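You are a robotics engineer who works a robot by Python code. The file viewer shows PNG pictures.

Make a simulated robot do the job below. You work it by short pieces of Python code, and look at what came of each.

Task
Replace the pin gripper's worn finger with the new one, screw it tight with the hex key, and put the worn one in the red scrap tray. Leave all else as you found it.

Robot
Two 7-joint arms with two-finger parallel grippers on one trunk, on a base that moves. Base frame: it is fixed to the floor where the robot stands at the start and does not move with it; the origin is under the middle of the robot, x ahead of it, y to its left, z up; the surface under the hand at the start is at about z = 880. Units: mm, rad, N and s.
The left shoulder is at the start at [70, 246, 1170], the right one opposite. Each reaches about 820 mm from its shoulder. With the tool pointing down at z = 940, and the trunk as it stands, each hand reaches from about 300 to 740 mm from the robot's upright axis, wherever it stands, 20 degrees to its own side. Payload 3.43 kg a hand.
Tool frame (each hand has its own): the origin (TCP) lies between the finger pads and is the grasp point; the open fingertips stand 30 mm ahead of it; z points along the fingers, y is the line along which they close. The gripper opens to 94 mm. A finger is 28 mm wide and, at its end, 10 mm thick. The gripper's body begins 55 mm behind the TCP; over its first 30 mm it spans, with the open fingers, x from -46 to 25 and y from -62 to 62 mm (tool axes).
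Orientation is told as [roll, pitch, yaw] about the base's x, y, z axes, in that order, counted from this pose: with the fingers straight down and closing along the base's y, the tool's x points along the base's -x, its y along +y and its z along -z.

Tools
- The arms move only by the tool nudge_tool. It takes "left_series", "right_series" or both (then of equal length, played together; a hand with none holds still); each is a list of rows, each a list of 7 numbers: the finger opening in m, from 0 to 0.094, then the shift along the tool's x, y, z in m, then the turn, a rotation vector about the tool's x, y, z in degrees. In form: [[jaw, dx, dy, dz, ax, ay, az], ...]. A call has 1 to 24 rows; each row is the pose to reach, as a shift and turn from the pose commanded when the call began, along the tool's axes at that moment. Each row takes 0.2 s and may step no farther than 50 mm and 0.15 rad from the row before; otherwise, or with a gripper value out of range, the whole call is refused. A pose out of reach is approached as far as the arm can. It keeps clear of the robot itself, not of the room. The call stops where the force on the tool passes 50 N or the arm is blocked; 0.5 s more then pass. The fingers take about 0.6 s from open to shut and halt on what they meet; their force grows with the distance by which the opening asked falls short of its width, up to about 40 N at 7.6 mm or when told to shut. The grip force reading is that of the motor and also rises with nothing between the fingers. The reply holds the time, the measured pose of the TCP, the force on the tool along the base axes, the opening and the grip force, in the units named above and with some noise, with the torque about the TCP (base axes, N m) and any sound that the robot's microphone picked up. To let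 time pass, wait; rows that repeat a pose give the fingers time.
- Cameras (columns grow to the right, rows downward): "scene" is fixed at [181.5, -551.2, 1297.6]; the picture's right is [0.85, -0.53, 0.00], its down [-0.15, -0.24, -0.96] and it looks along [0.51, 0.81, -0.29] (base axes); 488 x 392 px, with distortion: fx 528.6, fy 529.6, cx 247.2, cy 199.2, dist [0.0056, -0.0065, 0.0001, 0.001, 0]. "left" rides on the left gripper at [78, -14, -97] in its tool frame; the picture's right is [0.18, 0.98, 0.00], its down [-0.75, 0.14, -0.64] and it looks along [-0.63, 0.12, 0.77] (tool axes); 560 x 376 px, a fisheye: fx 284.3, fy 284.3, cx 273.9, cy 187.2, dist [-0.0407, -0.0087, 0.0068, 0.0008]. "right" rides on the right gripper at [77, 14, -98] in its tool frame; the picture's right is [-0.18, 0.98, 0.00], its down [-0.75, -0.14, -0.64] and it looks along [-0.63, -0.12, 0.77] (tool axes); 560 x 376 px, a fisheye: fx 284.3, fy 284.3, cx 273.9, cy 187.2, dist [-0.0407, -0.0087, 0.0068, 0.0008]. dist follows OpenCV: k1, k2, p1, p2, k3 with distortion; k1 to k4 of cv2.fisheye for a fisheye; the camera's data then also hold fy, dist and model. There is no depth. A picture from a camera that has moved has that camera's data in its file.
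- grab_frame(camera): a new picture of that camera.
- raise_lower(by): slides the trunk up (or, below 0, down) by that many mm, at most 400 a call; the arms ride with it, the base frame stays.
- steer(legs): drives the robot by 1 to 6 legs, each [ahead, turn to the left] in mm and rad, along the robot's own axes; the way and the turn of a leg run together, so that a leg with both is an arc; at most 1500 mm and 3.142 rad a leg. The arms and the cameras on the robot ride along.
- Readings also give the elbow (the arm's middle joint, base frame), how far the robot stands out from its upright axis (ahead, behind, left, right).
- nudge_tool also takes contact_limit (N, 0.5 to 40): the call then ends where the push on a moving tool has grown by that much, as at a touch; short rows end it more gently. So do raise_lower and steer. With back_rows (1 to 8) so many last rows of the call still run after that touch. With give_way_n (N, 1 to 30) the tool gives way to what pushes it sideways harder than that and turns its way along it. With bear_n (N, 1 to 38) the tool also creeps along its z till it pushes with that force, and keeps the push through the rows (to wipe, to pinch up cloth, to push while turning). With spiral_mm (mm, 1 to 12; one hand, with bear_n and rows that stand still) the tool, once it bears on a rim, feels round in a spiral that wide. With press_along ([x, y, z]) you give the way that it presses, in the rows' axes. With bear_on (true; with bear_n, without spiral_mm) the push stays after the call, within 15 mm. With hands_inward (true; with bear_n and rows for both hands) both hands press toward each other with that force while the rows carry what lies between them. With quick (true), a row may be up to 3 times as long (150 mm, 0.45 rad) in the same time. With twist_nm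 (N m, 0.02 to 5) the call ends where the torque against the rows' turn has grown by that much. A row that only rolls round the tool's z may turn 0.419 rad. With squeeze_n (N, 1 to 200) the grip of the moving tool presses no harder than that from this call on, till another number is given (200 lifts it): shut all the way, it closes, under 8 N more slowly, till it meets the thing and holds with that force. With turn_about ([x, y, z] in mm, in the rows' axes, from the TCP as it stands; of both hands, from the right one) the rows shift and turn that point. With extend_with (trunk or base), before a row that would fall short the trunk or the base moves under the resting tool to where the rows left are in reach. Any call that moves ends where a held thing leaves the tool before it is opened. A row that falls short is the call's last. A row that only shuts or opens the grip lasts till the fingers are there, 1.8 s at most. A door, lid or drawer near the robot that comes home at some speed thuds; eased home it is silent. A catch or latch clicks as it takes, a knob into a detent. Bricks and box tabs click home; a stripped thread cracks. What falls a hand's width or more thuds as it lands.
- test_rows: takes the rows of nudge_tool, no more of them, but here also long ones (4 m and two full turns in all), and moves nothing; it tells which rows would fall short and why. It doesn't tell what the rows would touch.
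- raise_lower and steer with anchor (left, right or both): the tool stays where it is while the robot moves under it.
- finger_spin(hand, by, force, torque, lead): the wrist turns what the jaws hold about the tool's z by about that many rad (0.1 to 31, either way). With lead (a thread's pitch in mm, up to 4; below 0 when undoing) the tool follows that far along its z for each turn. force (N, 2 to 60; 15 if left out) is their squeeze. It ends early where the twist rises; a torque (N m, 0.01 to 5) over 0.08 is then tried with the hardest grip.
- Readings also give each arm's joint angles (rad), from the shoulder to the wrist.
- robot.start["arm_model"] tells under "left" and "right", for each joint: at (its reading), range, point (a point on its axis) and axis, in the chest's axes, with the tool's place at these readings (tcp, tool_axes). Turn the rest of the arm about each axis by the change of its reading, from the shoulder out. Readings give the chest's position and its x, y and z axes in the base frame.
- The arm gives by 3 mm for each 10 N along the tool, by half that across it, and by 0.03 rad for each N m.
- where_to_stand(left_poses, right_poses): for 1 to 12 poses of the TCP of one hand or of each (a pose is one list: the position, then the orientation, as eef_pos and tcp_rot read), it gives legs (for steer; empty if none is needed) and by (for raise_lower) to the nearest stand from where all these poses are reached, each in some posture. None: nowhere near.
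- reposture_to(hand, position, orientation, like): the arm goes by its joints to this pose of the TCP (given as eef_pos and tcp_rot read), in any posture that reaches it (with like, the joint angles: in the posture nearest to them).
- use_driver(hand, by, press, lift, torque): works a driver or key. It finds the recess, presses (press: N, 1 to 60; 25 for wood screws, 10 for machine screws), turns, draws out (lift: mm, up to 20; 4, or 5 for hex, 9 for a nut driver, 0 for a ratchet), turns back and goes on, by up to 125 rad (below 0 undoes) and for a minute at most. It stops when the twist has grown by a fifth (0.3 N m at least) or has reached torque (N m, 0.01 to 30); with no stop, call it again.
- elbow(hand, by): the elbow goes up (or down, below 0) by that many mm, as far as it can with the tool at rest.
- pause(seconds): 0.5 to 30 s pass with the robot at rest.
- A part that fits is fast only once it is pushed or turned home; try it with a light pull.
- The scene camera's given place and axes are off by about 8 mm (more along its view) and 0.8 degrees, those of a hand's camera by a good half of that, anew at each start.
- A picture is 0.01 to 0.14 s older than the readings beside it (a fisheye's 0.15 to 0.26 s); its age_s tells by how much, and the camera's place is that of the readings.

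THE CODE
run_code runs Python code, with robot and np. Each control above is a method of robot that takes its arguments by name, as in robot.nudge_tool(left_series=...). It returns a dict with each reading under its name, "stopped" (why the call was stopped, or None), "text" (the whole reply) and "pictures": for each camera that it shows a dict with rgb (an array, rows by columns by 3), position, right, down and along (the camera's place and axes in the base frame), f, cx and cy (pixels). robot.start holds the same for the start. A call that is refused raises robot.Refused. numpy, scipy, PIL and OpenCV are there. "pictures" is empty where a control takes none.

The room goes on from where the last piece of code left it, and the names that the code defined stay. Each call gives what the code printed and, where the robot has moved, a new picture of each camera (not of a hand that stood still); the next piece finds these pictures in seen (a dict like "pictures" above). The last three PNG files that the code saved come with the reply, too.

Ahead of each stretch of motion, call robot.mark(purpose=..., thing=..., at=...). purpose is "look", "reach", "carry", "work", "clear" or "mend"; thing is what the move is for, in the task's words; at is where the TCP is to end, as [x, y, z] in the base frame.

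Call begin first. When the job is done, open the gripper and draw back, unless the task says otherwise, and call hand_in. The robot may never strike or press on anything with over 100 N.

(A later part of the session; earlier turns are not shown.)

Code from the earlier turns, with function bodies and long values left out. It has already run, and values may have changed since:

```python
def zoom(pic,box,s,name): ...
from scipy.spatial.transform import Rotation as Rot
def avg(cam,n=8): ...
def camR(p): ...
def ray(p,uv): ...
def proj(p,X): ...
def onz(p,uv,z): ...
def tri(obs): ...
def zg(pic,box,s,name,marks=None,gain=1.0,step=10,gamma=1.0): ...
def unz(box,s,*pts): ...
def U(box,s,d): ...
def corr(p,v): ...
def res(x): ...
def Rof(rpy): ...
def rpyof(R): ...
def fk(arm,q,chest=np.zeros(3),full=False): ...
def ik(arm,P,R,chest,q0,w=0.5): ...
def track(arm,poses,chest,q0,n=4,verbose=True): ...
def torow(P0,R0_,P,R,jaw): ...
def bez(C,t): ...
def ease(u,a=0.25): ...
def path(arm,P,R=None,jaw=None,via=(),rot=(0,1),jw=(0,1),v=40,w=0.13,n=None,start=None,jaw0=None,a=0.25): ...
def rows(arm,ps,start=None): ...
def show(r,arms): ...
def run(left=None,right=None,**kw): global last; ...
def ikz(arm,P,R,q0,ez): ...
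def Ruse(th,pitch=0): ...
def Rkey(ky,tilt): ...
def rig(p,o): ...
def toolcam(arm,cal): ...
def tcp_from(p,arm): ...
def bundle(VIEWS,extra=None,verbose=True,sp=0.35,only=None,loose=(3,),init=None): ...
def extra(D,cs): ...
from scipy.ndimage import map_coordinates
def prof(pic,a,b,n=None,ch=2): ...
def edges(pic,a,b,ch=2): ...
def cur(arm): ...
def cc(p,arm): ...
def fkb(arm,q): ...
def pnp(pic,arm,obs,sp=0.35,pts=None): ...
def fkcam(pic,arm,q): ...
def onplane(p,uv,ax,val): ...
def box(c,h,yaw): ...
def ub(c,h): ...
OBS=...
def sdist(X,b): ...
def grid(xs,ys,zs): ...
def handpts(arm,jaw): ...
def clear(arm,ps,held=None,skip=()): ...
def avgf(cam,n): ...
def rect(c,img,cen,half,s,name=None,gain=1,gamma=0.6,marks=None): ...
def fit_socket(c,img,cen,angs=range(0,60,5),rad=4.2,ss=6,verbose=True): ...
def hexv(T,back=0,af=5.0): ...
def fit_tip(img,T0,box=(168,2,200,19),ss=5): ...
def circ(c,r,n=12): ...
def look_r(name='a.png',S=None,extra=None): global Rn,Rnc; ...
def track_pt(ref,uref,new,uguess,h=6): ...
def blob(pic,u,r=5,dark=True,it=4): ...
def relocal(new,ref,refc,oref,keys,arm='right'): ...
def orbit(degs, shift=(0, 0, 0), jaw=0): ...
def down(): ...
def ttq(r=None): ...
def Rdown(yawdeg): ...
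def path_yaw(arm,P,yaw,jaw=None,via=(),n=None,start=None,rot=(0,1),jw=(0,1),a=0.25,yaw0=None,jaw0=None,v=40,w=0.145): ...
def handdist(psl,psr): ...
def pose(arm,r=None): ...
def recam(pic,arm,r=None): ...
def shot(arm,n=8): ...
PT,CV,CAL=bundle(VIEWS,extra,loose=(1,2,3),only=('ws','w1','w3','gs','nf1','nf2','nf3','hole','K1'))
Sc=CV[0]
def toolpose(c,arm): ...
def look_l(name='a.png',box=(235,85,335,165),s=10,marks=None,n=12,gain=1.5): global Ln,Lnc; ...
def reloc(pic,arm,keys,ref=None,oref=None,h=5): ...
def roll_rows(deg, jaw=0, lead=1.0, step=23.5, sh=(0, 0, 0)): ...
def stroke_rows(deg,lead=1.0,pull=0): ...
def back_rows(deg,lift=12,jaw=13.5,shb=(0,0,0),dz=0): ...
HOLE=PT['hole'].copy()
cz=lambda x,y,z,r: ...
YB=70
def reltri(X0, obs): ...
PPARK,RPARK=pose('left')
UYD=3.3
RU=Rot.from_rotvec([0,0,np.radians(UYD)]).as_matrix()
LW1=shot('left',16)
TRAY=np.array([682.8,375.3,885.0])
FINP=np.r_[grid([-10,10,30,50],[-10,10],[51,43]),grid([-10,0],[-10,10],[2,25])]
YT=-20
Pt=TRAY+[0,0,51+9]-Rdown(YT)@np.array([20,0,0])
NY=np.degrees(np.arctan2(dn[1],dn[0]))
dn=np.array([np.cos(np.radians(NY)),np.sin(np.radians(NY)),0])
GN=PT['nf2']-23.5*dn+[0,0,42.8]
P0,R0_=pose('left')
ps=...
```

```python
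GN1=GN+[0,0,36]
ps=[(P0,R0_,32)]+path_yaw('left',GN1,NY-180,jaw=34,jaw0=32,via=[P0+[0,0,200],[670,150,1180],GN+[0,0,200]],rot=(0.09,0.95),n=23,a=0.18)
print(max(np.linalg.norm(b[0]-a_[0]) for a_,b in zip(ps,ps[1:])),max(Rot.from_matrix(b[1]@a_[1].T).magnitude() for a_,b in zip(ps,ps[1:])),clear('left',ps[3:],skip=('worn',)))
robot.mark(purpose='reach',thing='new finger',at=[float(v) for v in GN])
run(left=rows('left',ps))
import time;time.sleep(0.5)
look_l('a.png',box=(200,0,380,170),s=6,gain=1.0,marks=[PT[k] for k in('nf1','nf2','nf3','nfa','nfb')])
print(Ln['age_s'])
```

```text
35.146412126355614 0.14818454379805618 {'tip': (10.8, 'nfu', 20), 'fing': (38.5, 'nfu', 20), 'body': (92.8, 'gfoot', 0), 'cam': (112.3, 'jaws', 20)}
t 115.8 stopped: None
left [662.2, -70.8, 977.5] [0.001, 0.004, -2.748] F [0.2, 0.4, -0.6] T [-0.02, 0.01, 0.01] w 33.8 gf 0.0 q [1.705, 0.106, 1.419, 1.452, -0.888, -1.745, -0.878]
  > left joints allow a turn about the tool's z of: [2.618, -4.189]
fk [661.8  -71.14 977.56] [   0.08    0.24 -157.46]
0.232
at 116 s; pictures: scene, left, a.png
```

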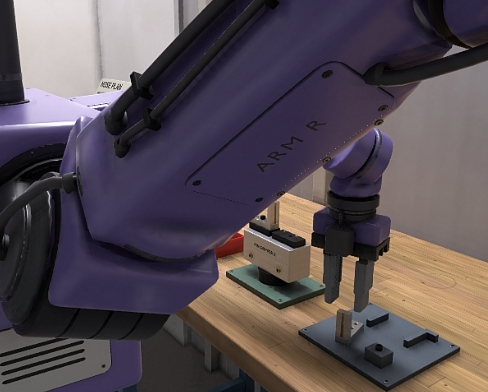

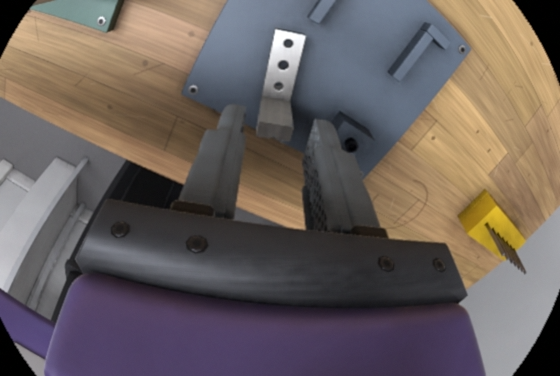

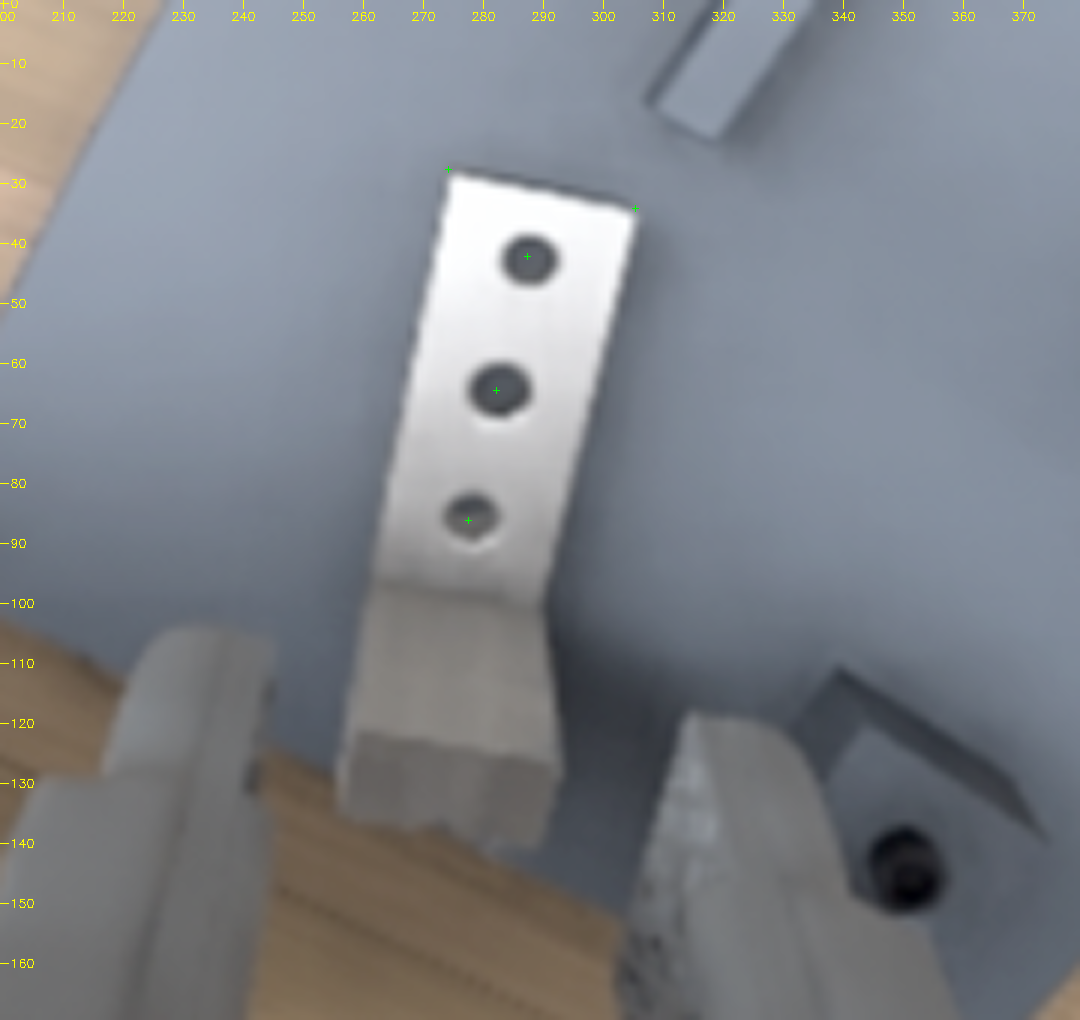

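```python
Pm,Rm=pose('left')
ps=path_yaw('left',GN+Rm@np.array([0,0.3,0]),NY-180,jaw=30,v=10)
rw=rows('left',ps);e=list(rw[-1]);e[0]=0
run(left=rw+[rw[-1],e,e],squeeze_n=38)
look_l('a.png',box=(215,0,360,130),s=8,gain=1.0,marks=[PT[k] for k in('nf1','nf2','nf3','nfa','nfb')])
```

```text
t 118.0 stopped: None
left [662.7, -70.5, 941.5] [-0.002, 0.002, -2.747] F [-0.6, 0.7, 0.0] T [0.03, 0.05, 0.03] w 19.4 gf 40.1 q [1.641, 0.096, 1.381, 1.436, -0.97, -1.677, -0.909]
  > left_mean force: [-0.26, -0.17, -0.04]
  > right_mean force: [0.07, -0.04, -0.1]
  > left joints allow a turn about the tool's z of: [2.269, -4.538]
fk [662.91 -70.57 941.92] [   0.01    0.12 -157.43]
at 118 s; pictures: scene, left, a.png
```

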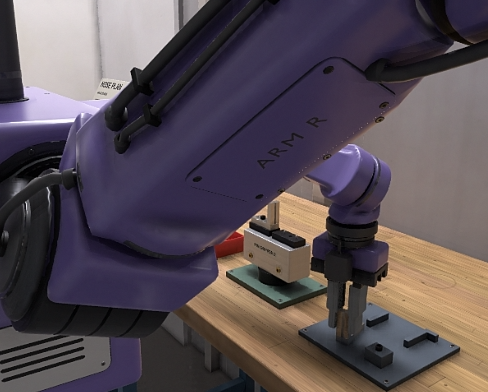

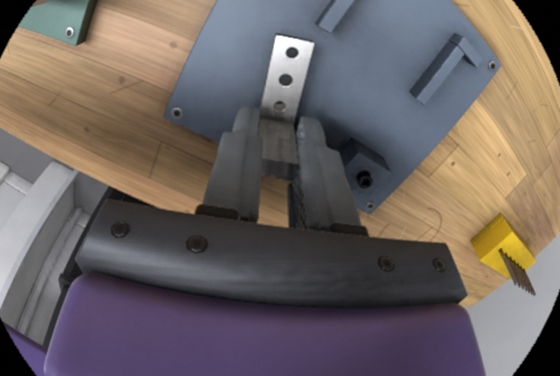

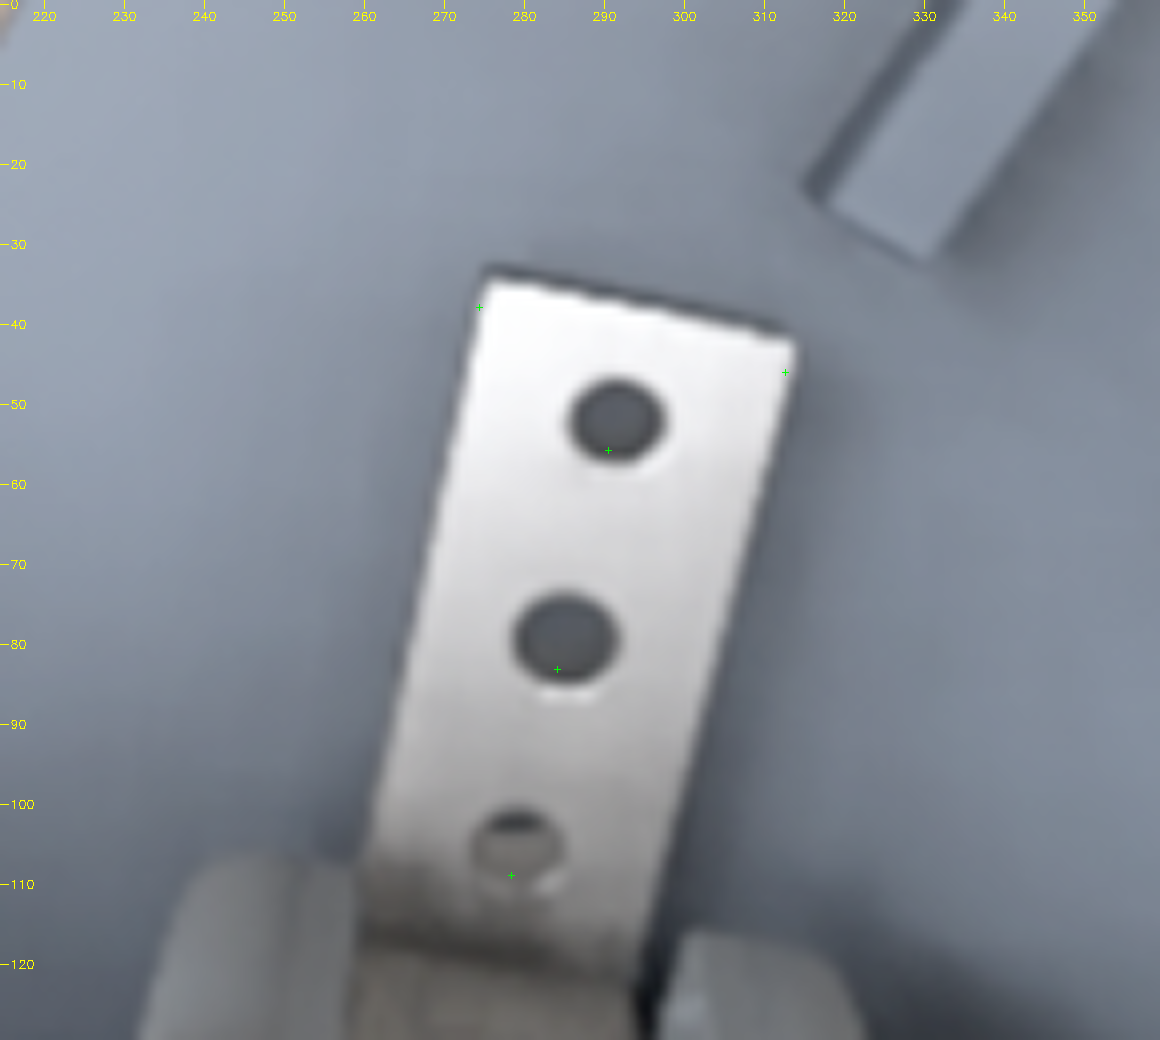

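```python
tl=toolcam('left',CAL['left'])
LN1=Ln
hn=[onplane(tl,u,2,43.3) for u in unz((215,0),8,(517,846),(566,639),(616,421))]
hw=[onplane(tl,u,2,42.7) for u in unz((215,0),8,(513,858),(560,647),(608,427))]
print(hn,hw)
print('upright top in hand',[onplane(tl,u,2,2.8) for u in ((262,160),(296,164),(262,175),(296,178))])
zg(LW1,(215,0,360,200),5,'b.png',gamma=0.7)
zg(Ln,(240,90,320,200),9,'a.png',gamma=0.8)
```

```text
[array([10.89,  0.24, 43.3 ]), array([26.46,  0.39, 43.3 ]), array([42.05,  0.39, 43.3 ])] [array([10.2 ,  0.09, 42.7 ]), array([26.01,  0.06, 42.7 ]), array([41.66, -0.08, 42.7 ])]
upright top in hand [array([ 0.54, -6.08,  2.8 ]), array([1.29, 9.21, 2.8 ]), array([-7.7, -4.7,  2.8]), array([-6.44, 11.09,  2.8 ])]
at 118 s; pictures: b.png, a.png
```

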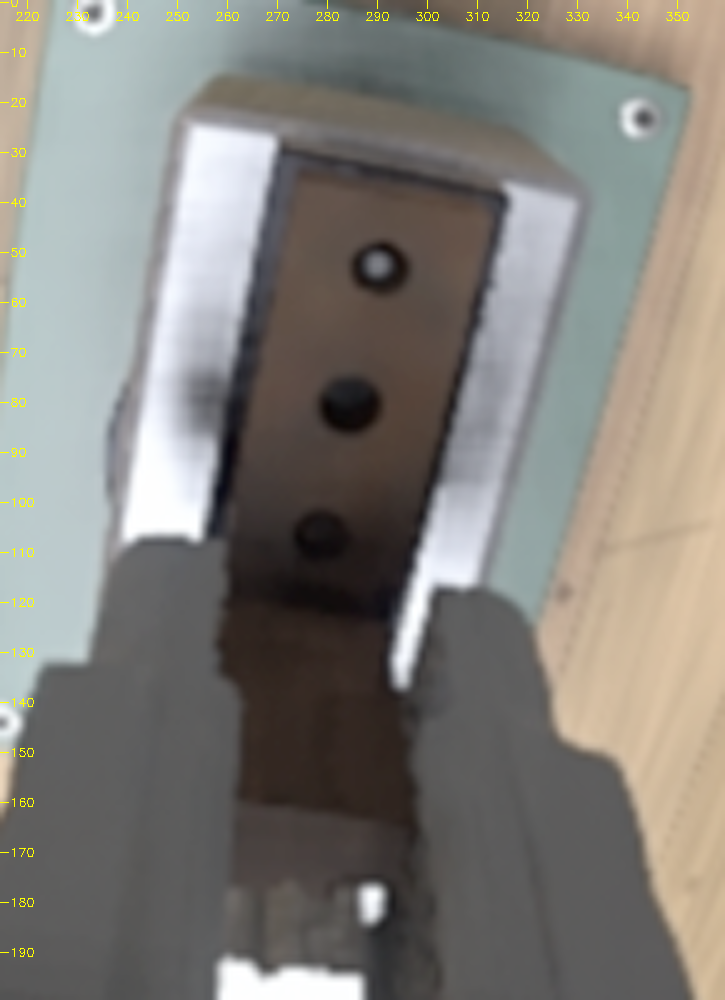

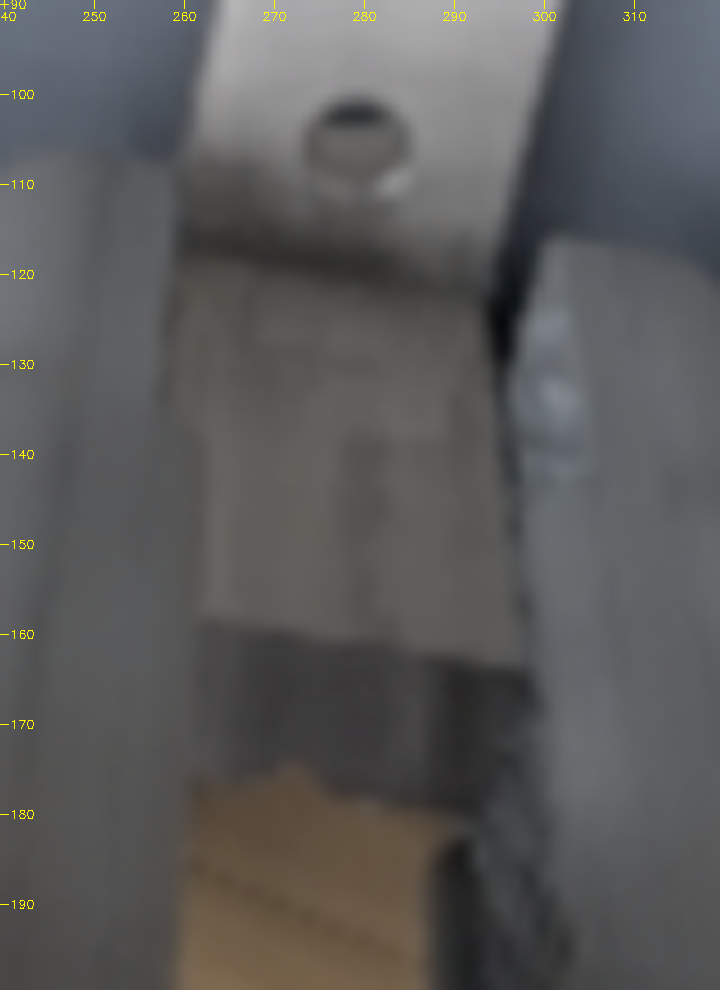

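```python
HN=np.array(hn)
FINN=np.r_[grid([-8.5,10,30,51.5],[-10,10],[51.3,43.3]),grid([-8.5,1.8],[-10,10],[2.8,25])]
Rs=Rdown(90+UYD)
SEAT=PT['w2']-Rs@HN[1];print(SEAT)
Pt=SEAT+RU@np.array([0,-4.5,9])
P0,R0_=pose('left')
ps=path_yaw('left',Pt,90+UYD,jaw=0,via=[P0+[0,0,150],[675,20,1130],Pt+RU@np.array([0,-35,35])],rot=(0.05,0.85),n=23,a=0.2)
OBS['jaws']=ub([0,38,982],[13,64,10.7]);nf_={k:OBS.pop(k) for k in('nfu','nff') if k in OBS}
print(max(Rot.from_matrix(b[1]@a_[1].T).magnitude() for a_,b in zip(ps,ps[1:])),clear('left',ps[1:],FINN))
print(handdist(ps,[pose('right')+(0,)]*len(ps)))
rw=rows('left',ps);print(robot.test_rows(left_series=rw)['text'])
for p in ps: print(np.round(p[0]),round(np.degrees(rpyof(p[1])[2])),end=' | ')
print([np.round(r[6]) for r in rw])
```

```text
[ 697.71  136.94 1039.55]
0.29728791821794737 {'tip': (6.0, 'upr', 21), 'fing': (12.0, 'upr', 21), 'body': (66.9, 'upr', 21), 'cam': (100.0, 'jaws', 0), 'held': (4.6, 'jaws', 21)}
[128. 129. 129. 124. 125. 132. 146. 162. 167. 177. 181. 192. 211. 220.
 218. 209. 214. 232. 242. 249. 254. 257. 258.]
left hand would fall short: row 14, 15 (row 14: joint 6, 7 at its end (1 is at the shoulder); short by 2.0 mm and 0.349 rad; another posture of the arm reaches the last pose; with extend_with the robot looks for a place from which the rows are in reach)
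[663. -71. 945.] -157 | [663. -70. 956.] -157 | [663. -69. 972.] -156 | [664. -66. 993.] -143 | [ 664.  -60. 1016.] -127 | [ 666.  -52. 1036.] -110 | [ 668.  -42. 1053.] -93 | [ 670.  -30. 1067.] -76 | [ 672.  -17. 1078.] -59 | [ 675.   -4. 1086.] -42 | [ 677.   11. 1090.] -25 | [ 680.   25. 1093.] -8 | [ 683.   40. 1093.] 9 | [ 686.   55. 1091.] 26 | [ 689.   69. 1088.] 43 | [ 692.   82. 1083.] 60 | [ 694.   95. 1076.] 77 | [ 696.  107. 1069.] 93 | [ 697.  117. 1062.] 93 | [ 698.  124. 1056.] 93 | [ 698.  129. 1052.] 93 | [ 698.  132. 1049.] 93 | [ 698.  132. 1049.] 93 | [np.float64(-0.0), np.float64(-0.0), np.float64(-1.0), np.float64(-14.0), np.float64(-30.0), np.float64(-47.0), np.float64(-64.0), np.float64(-81.0), np.float64(-98.0), np.float64(-115.0), np.float64(-133.0), np.float64(-150.0), np.float64(-167.0), np.float64(176.0), np.float64(159.0), np.float64(142.0), np.float64(125.0), np.float64(109.0), np.float64(109.0), np.float64(109.0), np.float64(109.0), np.float64(109.0), np.float64(109.0)]
at 118 s; pictures: scene
```

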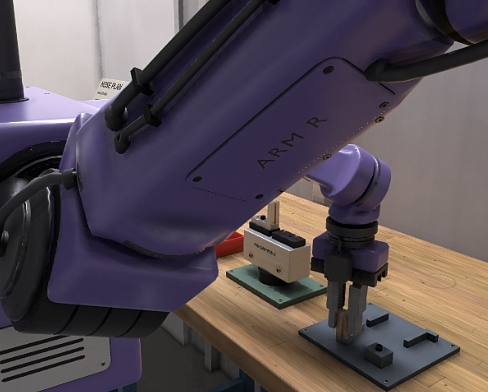

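```python
def rows(arm,ps,start=None):
    P0,R0_=start or pose(arm);out=[];prev=np.zeros(3)
    for p in ps:
        r=torow(P0,R0_,*p);v=np.array(r[4:]);n=np.linalg.norm(v)
        if n>1e-6:
            w=v*(1-360/n)
            if np.linalg.norm(w-prev)<np.linalg.norm(v-prev): v=w
        prev=v;out.append(r[:4]+[float(x) for x in v])
    return out
Pmid=np.array([688,62,1085.])
ps=path_yaw('left',Pmid,15,jaw=0,via=[P0+[0,0,110],[675,0,1085]],rot=(0.06,1),n=24,a=0.09)
print(max(Rot.from_matrix(b[1]@a_[1].T).magnitude() for a_,b in zip(ps,ps[1:])),clear('left',ps[1:],FINN))
rw=rows('left',ps);print(robot.test_rows(left_series=rw)['text'])
robot.mark(purpose='carry',thing='new finger',at=[float(v) for v in SEAT])
run(left=rw)
look_l('a.png',box=(280,0,500,200),s=5,gain=1.0)
Lmid=Ln
ps=path_yaw('left',Pt,90+UYD,jaw=0,via=[Pt+RU@np.array([0,-28,28])],rot=(0,0.75),a=0.25)
print(len(ps),clear('left',ps,FINN))
```

```text
0.14659250898137433 {'tip': (36.0, 'plate', 0), 'fing': (54.9, 'block', 0), 'body': (91.0, 'body', 0), 'cam': (95.8, 'jaws', 2), 'held': (14.7, 'plate', 0)}
every row is in reach
t 123.4 stopped: None
left [689.2, 62.4, 1081.9] [-0.006, 0.002, 0.259] F [-0.5, 0.3, -1.2] T [-0.01, 0.0, -0.03] w 19.4 gf 39.9 q [2.414, 0.258, 0.815, 1.625, -0.307, -1.426, 1.545]
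  > left joints allow a turn about the tool's z of: [5.585, -2.094]
fk [ 689.55   62.62 1082.84] [-0.16  0.08 14.82]
17 {'tip': (6.0, 'upr', 16), 'fing': (12.0, 'upr', 16), 'body': (66.9, 'upr', 16), 'cam': (125.6, 'upr', 16), 'held': (4.6, 'jaws', 16)}
at 123 s; pictures: scene, left, a.png
```

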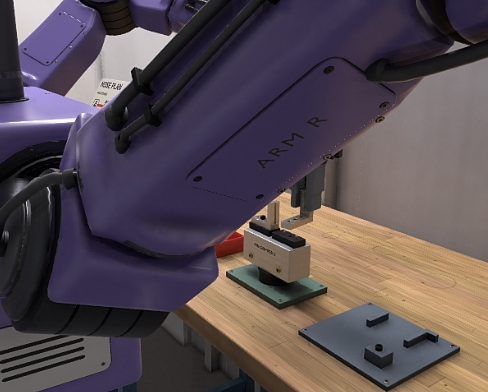

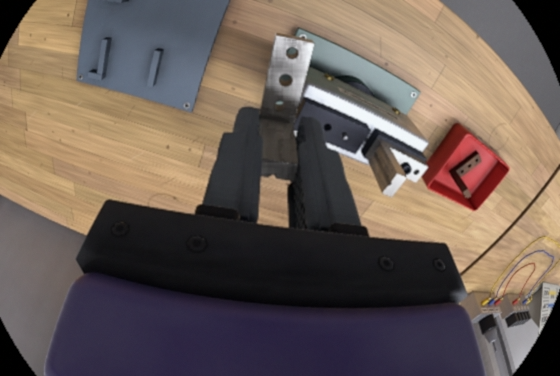

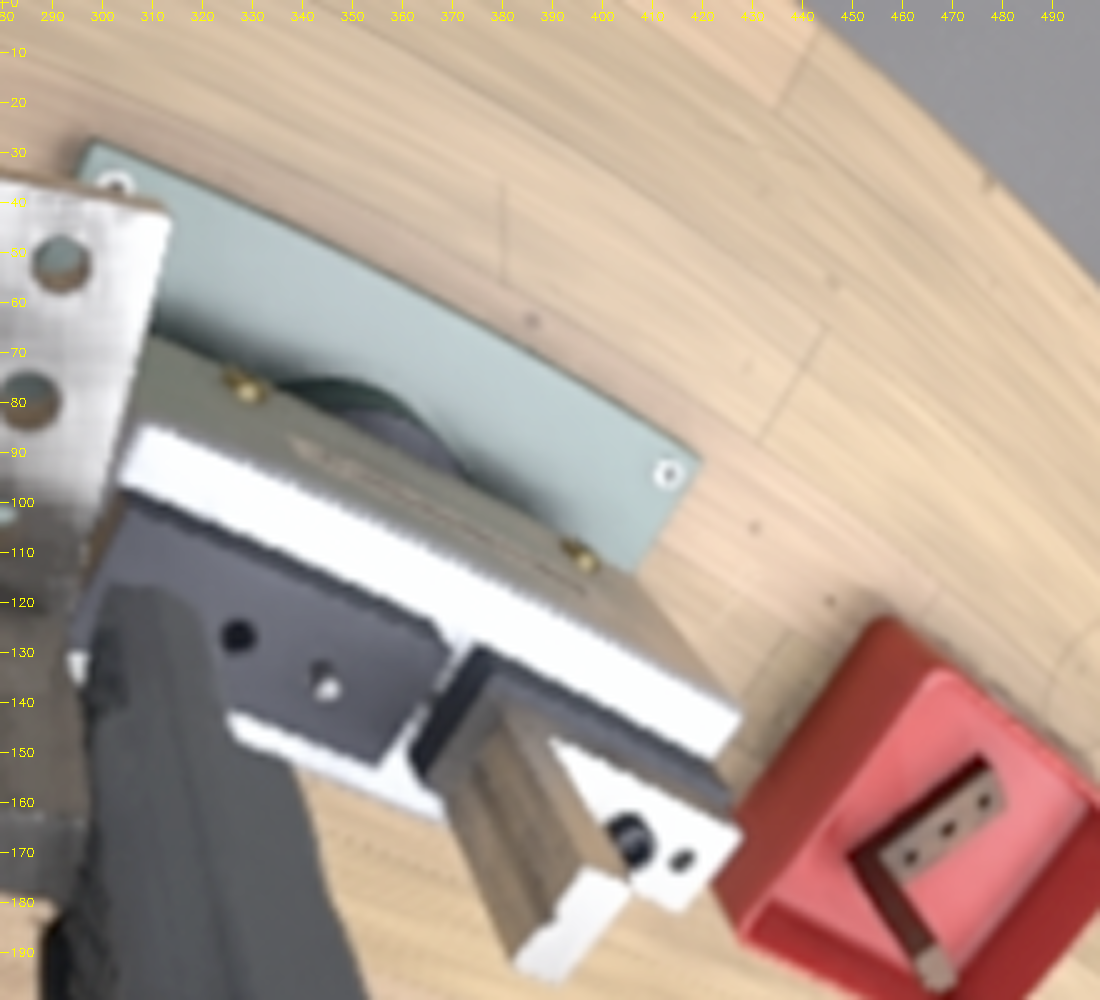

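```python
rw=rows('left',ps)
run(left=rw+[rw[-1]]*2)
look_l('a.png',box=(215,0,360,150),s=7,gain=1.0,n=16)
S8=avg('scene',16);zg(S8,(250,180,330,260),11,'b.png',gamma=0.6)
zg(LW1,(215,0,360,150),7,'c.png',gamma=0.7)
```

```text
t 127.3 stopped: None
left [697.2, 132.2, 1048.0] [0.004, -0.002, 1.628] F [-0.3, -0.5, -0.2] T [-0.01, 0.05, 0.01] w 19.4 gf 39.9 q [2.585, 0.138, 0.424, 1.721, -0.082, -1.157, 2.48]
  > left_mean force: [0.03, 0.05, -1.31]
  > right_mean force: [0.12, -0.1, -0.15]
  > left joints allow a turn about the tool's z of: [6.283, -0.873]
fk [ 697.48  131.94 1049.01] [ 0.22 -0.04 93.17]
at 127 s; pictures: scene, left, a.png, b.png, c.png
```

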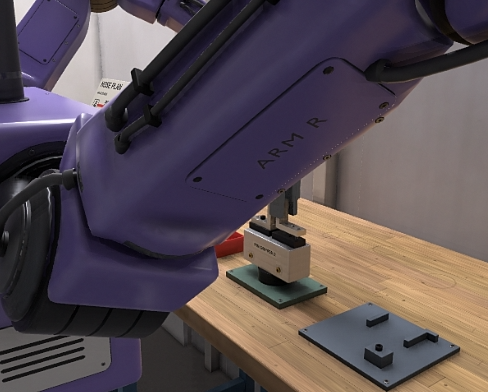

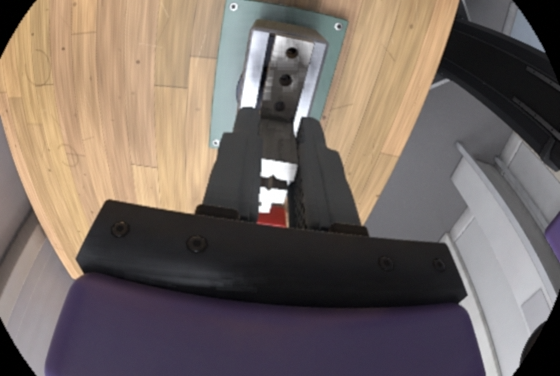

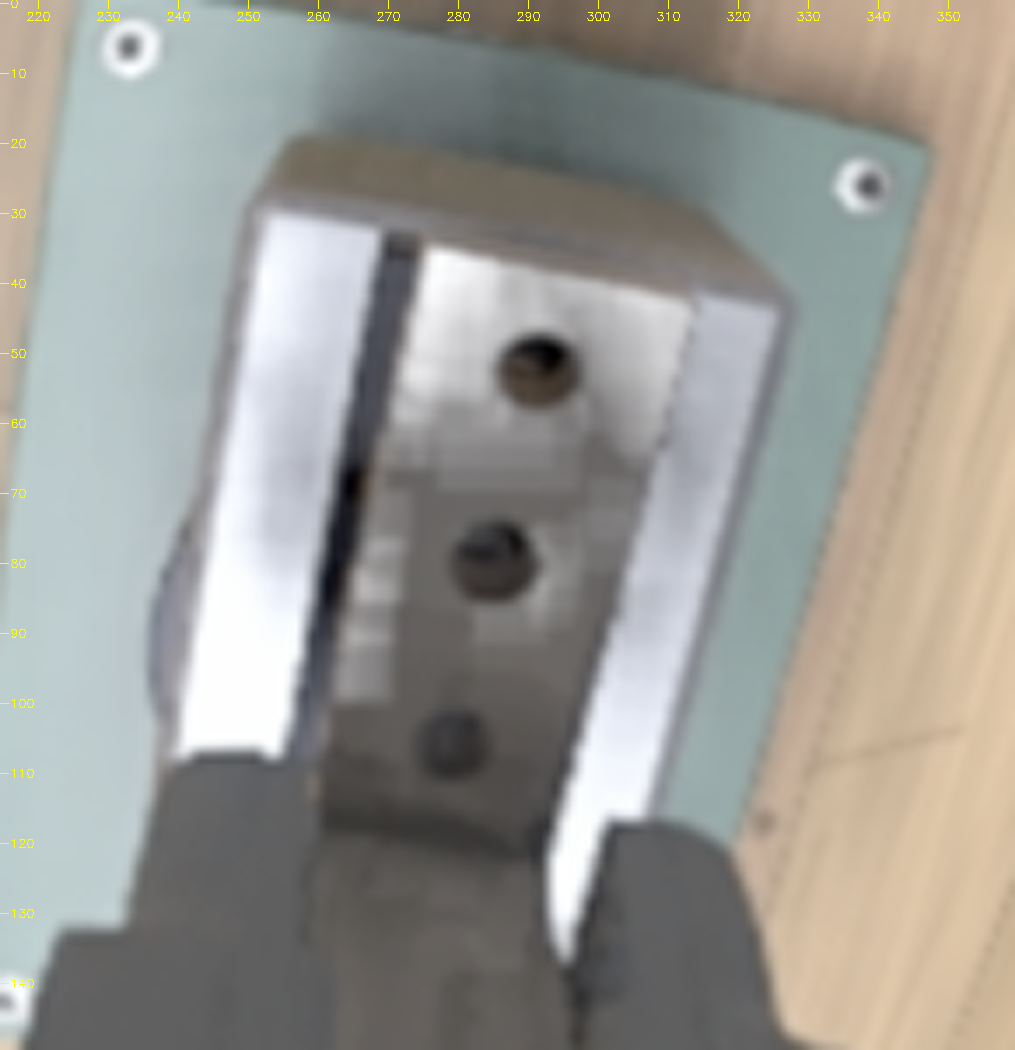

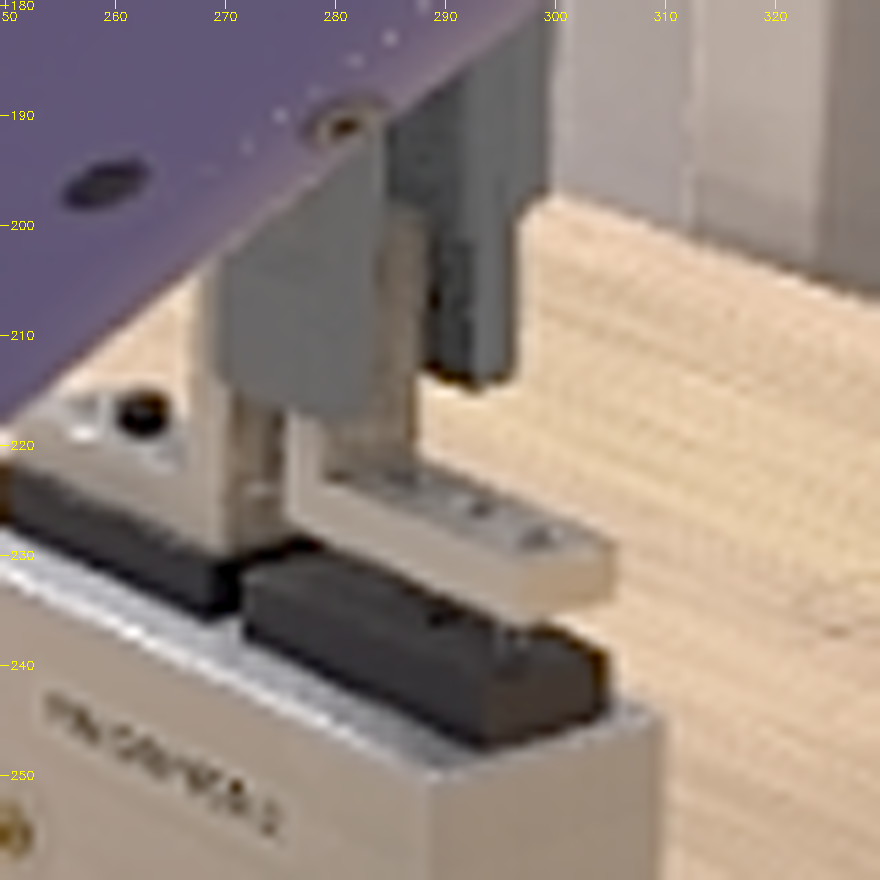

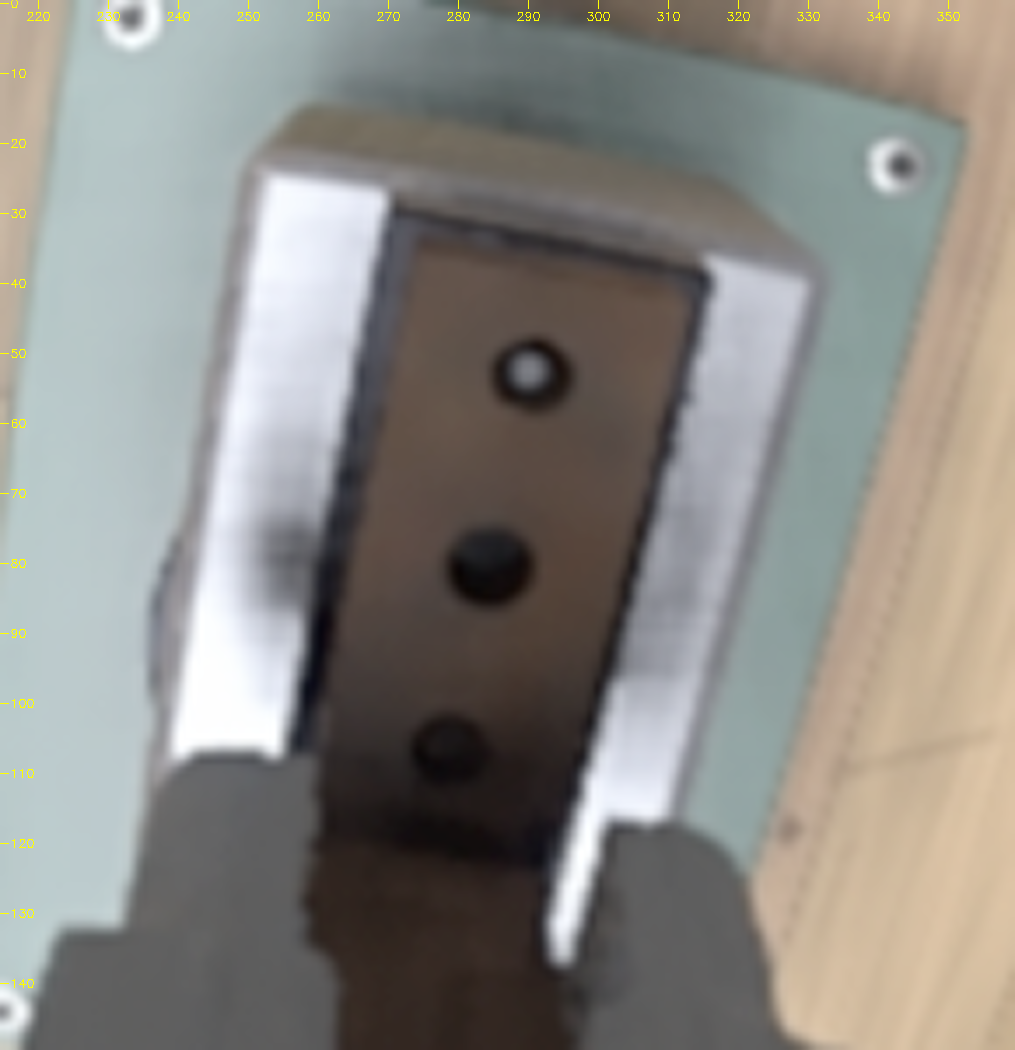

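```python
oW1=U((215,0),7,dict(w3=(531,373),w2=(490,566),w1=(449,749),G3=(131,17),G4=(901,165),G2=(2,1012)))
LW1c,PWv,RWv=pnp(LW1,'left',oW1);print(PWv,np.degrees(rpyof(RWv)),{k:np.round(proj(LW1c,PT[k])-oW1[k],1).tolist() for k in oW1})
print(tri([(Sc,unz((215,190),8,(602,487))[0]),(LW1c,unz((215,0),7,(814,278))[0])]))
ZB=977.5
for k,u in U((215,0),7,dict(BTL=(262,175),BTR=(812,278))).items(): PT[k]=onz(LW1c,u,ZB);oW1[k]=u
PTs=dict(PT)
for k in('G2','G3','G4'): PTs[k]=onz(LW1c,oW1[k],PT[k][2])
def seat_err(pic):
    nc=cc(pic,'left');o={}
    for k,h in (('BTL',5),('BTR',4),('G2',5),('G3',3),('G4',5)):
        u=proj(nc,PTs[k]);g=np.mgrid[-h:h+1,-h:h+1].reshape(2,-1).T[:,::-1].astype(float)
        ur=proj(LW1c,onz(nc,u+g,PTs[k][2]));a=map_coordinates(LW1['rgb'].mean(2),[ur[:,1],ur[:,0]],order=1,mode='nearest');B=pic['rgb'].mean(2)
        f=lambda d:np.corrcoef(a,map_coordinates(B,[g[:,1]+u[1]+d[1],g[:,0]+u[0]+d[0]],order=1,mode='nearest'))[0,1]
        b=max((f((dx,dy)),dx,dy) for dx in np.arange(-5,5.1,1) for dy in np.arange(-5,5.1,1))
        b=max((f((b[1]+dx,b[2]+dy)),b[1]+dx,b[2]+dy) for dx in np.arange(-.8,.81,.05) for dy in np.arange(-.8,.81,.05))
        o[k]=u+b[1:];print(k,'%.2f'%b[0],o[k],end='; ')
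    c,P,R=pnp(pic,'left',o,sp=0.2,pts=PTs);print({k:np.round(proj(c,PTs[k])-o[k],1).tolist() for k in o})
    W=np.array([PWv+RWv@h for h in hw]);N=np.array([P+R@h for h in HN])
    print('pose',P,np.degrees(rpyof(R)));print('holes to go (base)\n',W-N)
    return P,R,W,N
Pv,Rv,W,N=seat_err(Ln)
```

```text
pnp [ 0.53 -0.5   2.48  0.18 -0.07  0.12] rms 0.23
[ 697.    136.98 1037.73] [-0.5   0.35 93.05] {'w3': [0.5, 0.2], 'w2': [-0.1, 0.1], 'w1': [-0.4, -0.1], 'G3': [-0.0, -0.1], 'G4': [-0.2, 0.1], 'G2': [0.1, -0.3]}
(array([677.95,  83.64, 973.24]), [array([-0.5, -0.2]), array([-0.8, -1.3])])
BTL 1.00 [252.04  30.22]; BTR 0.99 [325.78  43.6 ]; G2 0.97 [215.43 142.67]; G3 0.94 [232.9    6.22]; G4 0.98 [338.5   25.88]; pnp [-0.57 -0.46  0.69  0.14 -0.1   0.1 ] rms 0.04
{'BTL': [0.0, 0.0], 'BTR': [-0.0, 0.0], 'G2': [-0.0, -0.0], 'G3': [0.0, -0.1], 'G4': [-0.0, 0.0]}
pose [ 698.26  131.96 1048.  ] [ 0.19  0.1  93.03]
holes to go (base)
 [[-0.61  5.56 -9.62]
 [-0.41  5.33 -9.55]
 [-0.26  5.27 -9.48]]
at 127 s; pictures: none, as the robot has not moved
```

```python
Rt=Rot.from_rotvec([0,0,np.radians(0.55)]).as_matrix()@Rv
Pt=W[1]-Rt@HN[1];print(Pt,Pt-Pv)
st=(Pv,Rv);d=Pt-Pv
ps=[(Pv+d*[f,f,0]+[0,0,-z],Rt,0) for f,z in ((0.35,0.6),(0.7,1.4),(0.95,2.2),(1,2.8),(1,3.5),(1,4.3),(1,5.1),(1,6),(1,7),(1,8),(1,9),(1,9.8),(1,10.6),(1,11.4),(1,12.2))]
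run(left=rows('left',ps,st),contact_limit=4)
look_l('a.png',box=(215,0,360,150),s=7,gain=1.0,n=16)
Pv,Rv,W,N=seat_err(Ln)
S8=avg('scene',16);zg(S8,(250,180,330,260),11,'b.png',gamma=0.6)
```

```text
[ 697.59  137.28 1038.45] [-0.67  5.32 -9.55]
t 131.1 stopped: stopped in row 15 (left hand): the force on the tool changed by as much as was asked; the commanded pose now lies on the row's line, as far along as the tool got
left [697.2, 138.6, 1038.6] [0.0, 0.004, 1.635] F [-0.7, 0.0, -0.2] T [-0.03, 0.04, 0.0] w 19.4 gf 40.0 q [2.578, 0.141, 0.405, 1.738, -0.096, -1.117, 2.464]
  > left joints allow a turn about the tool's z of: [6.283, -0.873]
  > stopped in row 15 (left hand): the force on the tool changed by as much as was asked; the commanded pose now lies on the row's line, as far along as the tool got
fk [ 697.2   137.83 1039.56] [-0.01  0.19 93.64]
BTL 1.00 [253.49  22.68]; BTR 0.99 [331.8   37.83]; G2 0.90 [214.43 142.78]; G3 0.81 [233.34  -0.39]; G4 0.99 [343.26  22.27]; pnp [-0.23 -0.96  1.22  0.02 -0.17  0.15] rms 0.26
{'BTL': [-0.1, -0.1], 'BTR': [0.1, 0.0], 'G2': [-0.4, -0.2], 'G3': [0.2, 0.6], 'G4': [0.1, -0.3]}
pose [ 697.74  137.98 1037.98] [-0.04  0.2  93.41]
holes to go (base)
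 [[-0.35 -0.4   0.38]
 [-0.25 -0.64  0.42]
 [-0.21 -0.7   0.46]]
at 131 s; pictures: scene, left, a.png, b.png
```

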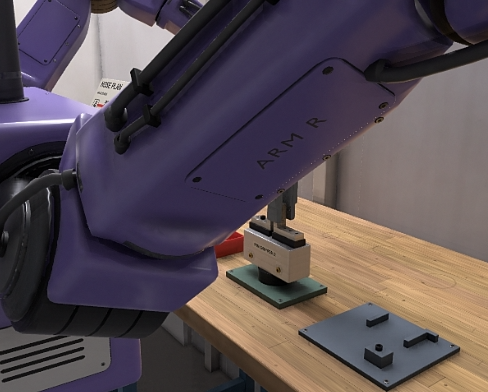

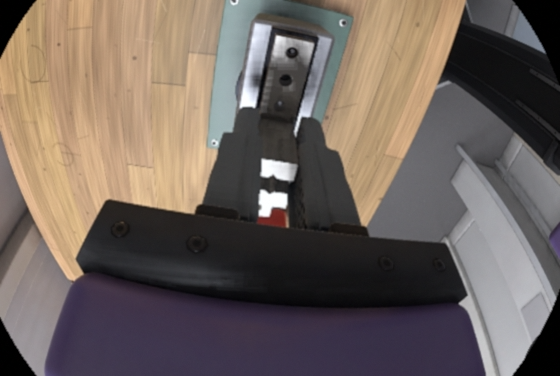

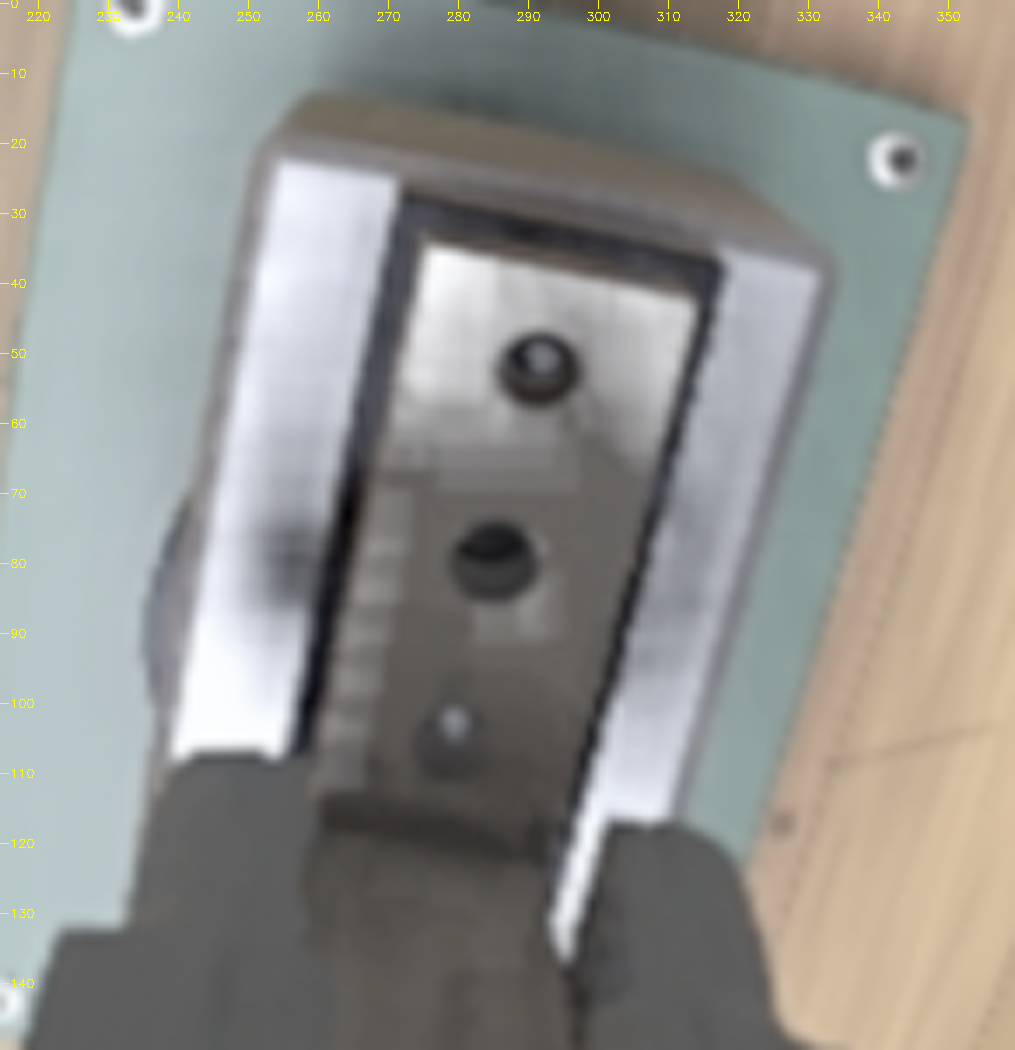

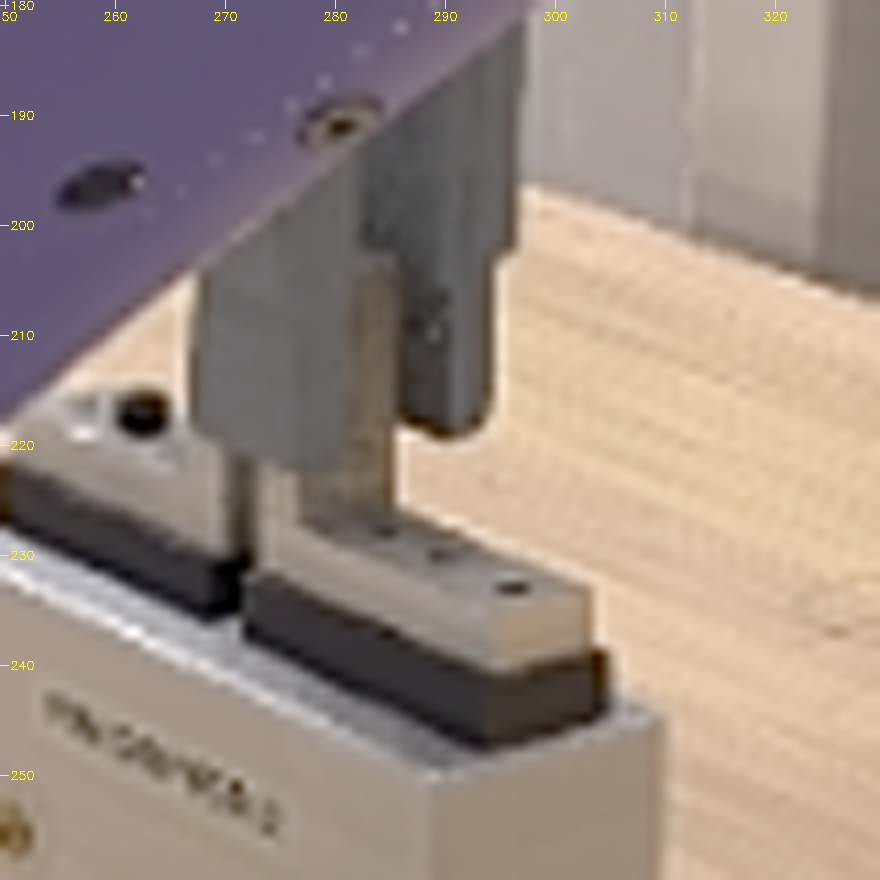

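```python
P0,R0_=pose('left');P1=P0+[-0.2,-0.55,0]
GP=np.array([HOLE[0],HOLE[1],PPARK[2]+0.2])
ps=[(P1,R0_,0),(P1,R0_,30)]+path_yaw('left',GP,YB,jaw=16,jaw0=30,start=(P1,R0_),via=[P1+RU@np.array([0,-35,30]),[680,-20,1080],GP+[0,0,90]],jw=(0.3,0.8),v=32)
OBS['nfoot']=ub([0,0,992],[10,25,4.3]);OBS['nupr']=ub([0,30,1016],[10,5.2,20.6])
print(len(ps),clear('left',ps[2:]),robot.test_rows(left_series=rows('left',ps))['text'])
print(handdist(ps,[pose('right')+(0,)]*len(ps)))
robot.mark(purpose='reach',thing='screw for the new finger',at=[float(v) for v in GP])
rw=rows('left',ps)
run(left=rw+[rw[-1]]*2)
look_l('a.png',box=(245,90,310,160),s=13,gain=1.8,marks=circ(HOLE+[0,0,6],4.3),n=16)
S8=avg('scene',16);zg(S8,(350,300,410,375),12,'b.png',gamma=0.7,step=5)
zg(S8,(240,190,320,260),11,'c.png',gamma=0.6)
```

```text
18 {'tip': (2.0, 'block', 15), 'fing': (5.5, 'upr', 0), 'body': (59.1, 'upr', 0), 'cam': (107.4, 'nupr', 0)} every row is in reach
[264. 264. 262. 256. 245. 225. 198. 168. 138. 108.  80.  55.  41.  50.
  60.  55.  54.  54.]
t 135.3 stopped: None
left [667.0, -130.9, 935.3] [0.005, -0.009, 1.226] F [-1.1, 0.5, 2.6] T [-0.04, -0.02, 0.0] w 15.5 gf 0.0 q [2.025, -0.349, 0.826, 1.15, -0.349, -1.258, 2.663]
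  > left_mean force: [0.42, 0.06, 1.86]
  > right_mean force: [0.04, 0.09, -0.06]
  > left joints allow a turn about the tool's z of: [6.109, -0.175]
fk [ 667.08 -132.72  936.75] [ 0.24 -0.44 70.23]
at 135 s; pictures: scene, left, a.png, b.png, c.png
```

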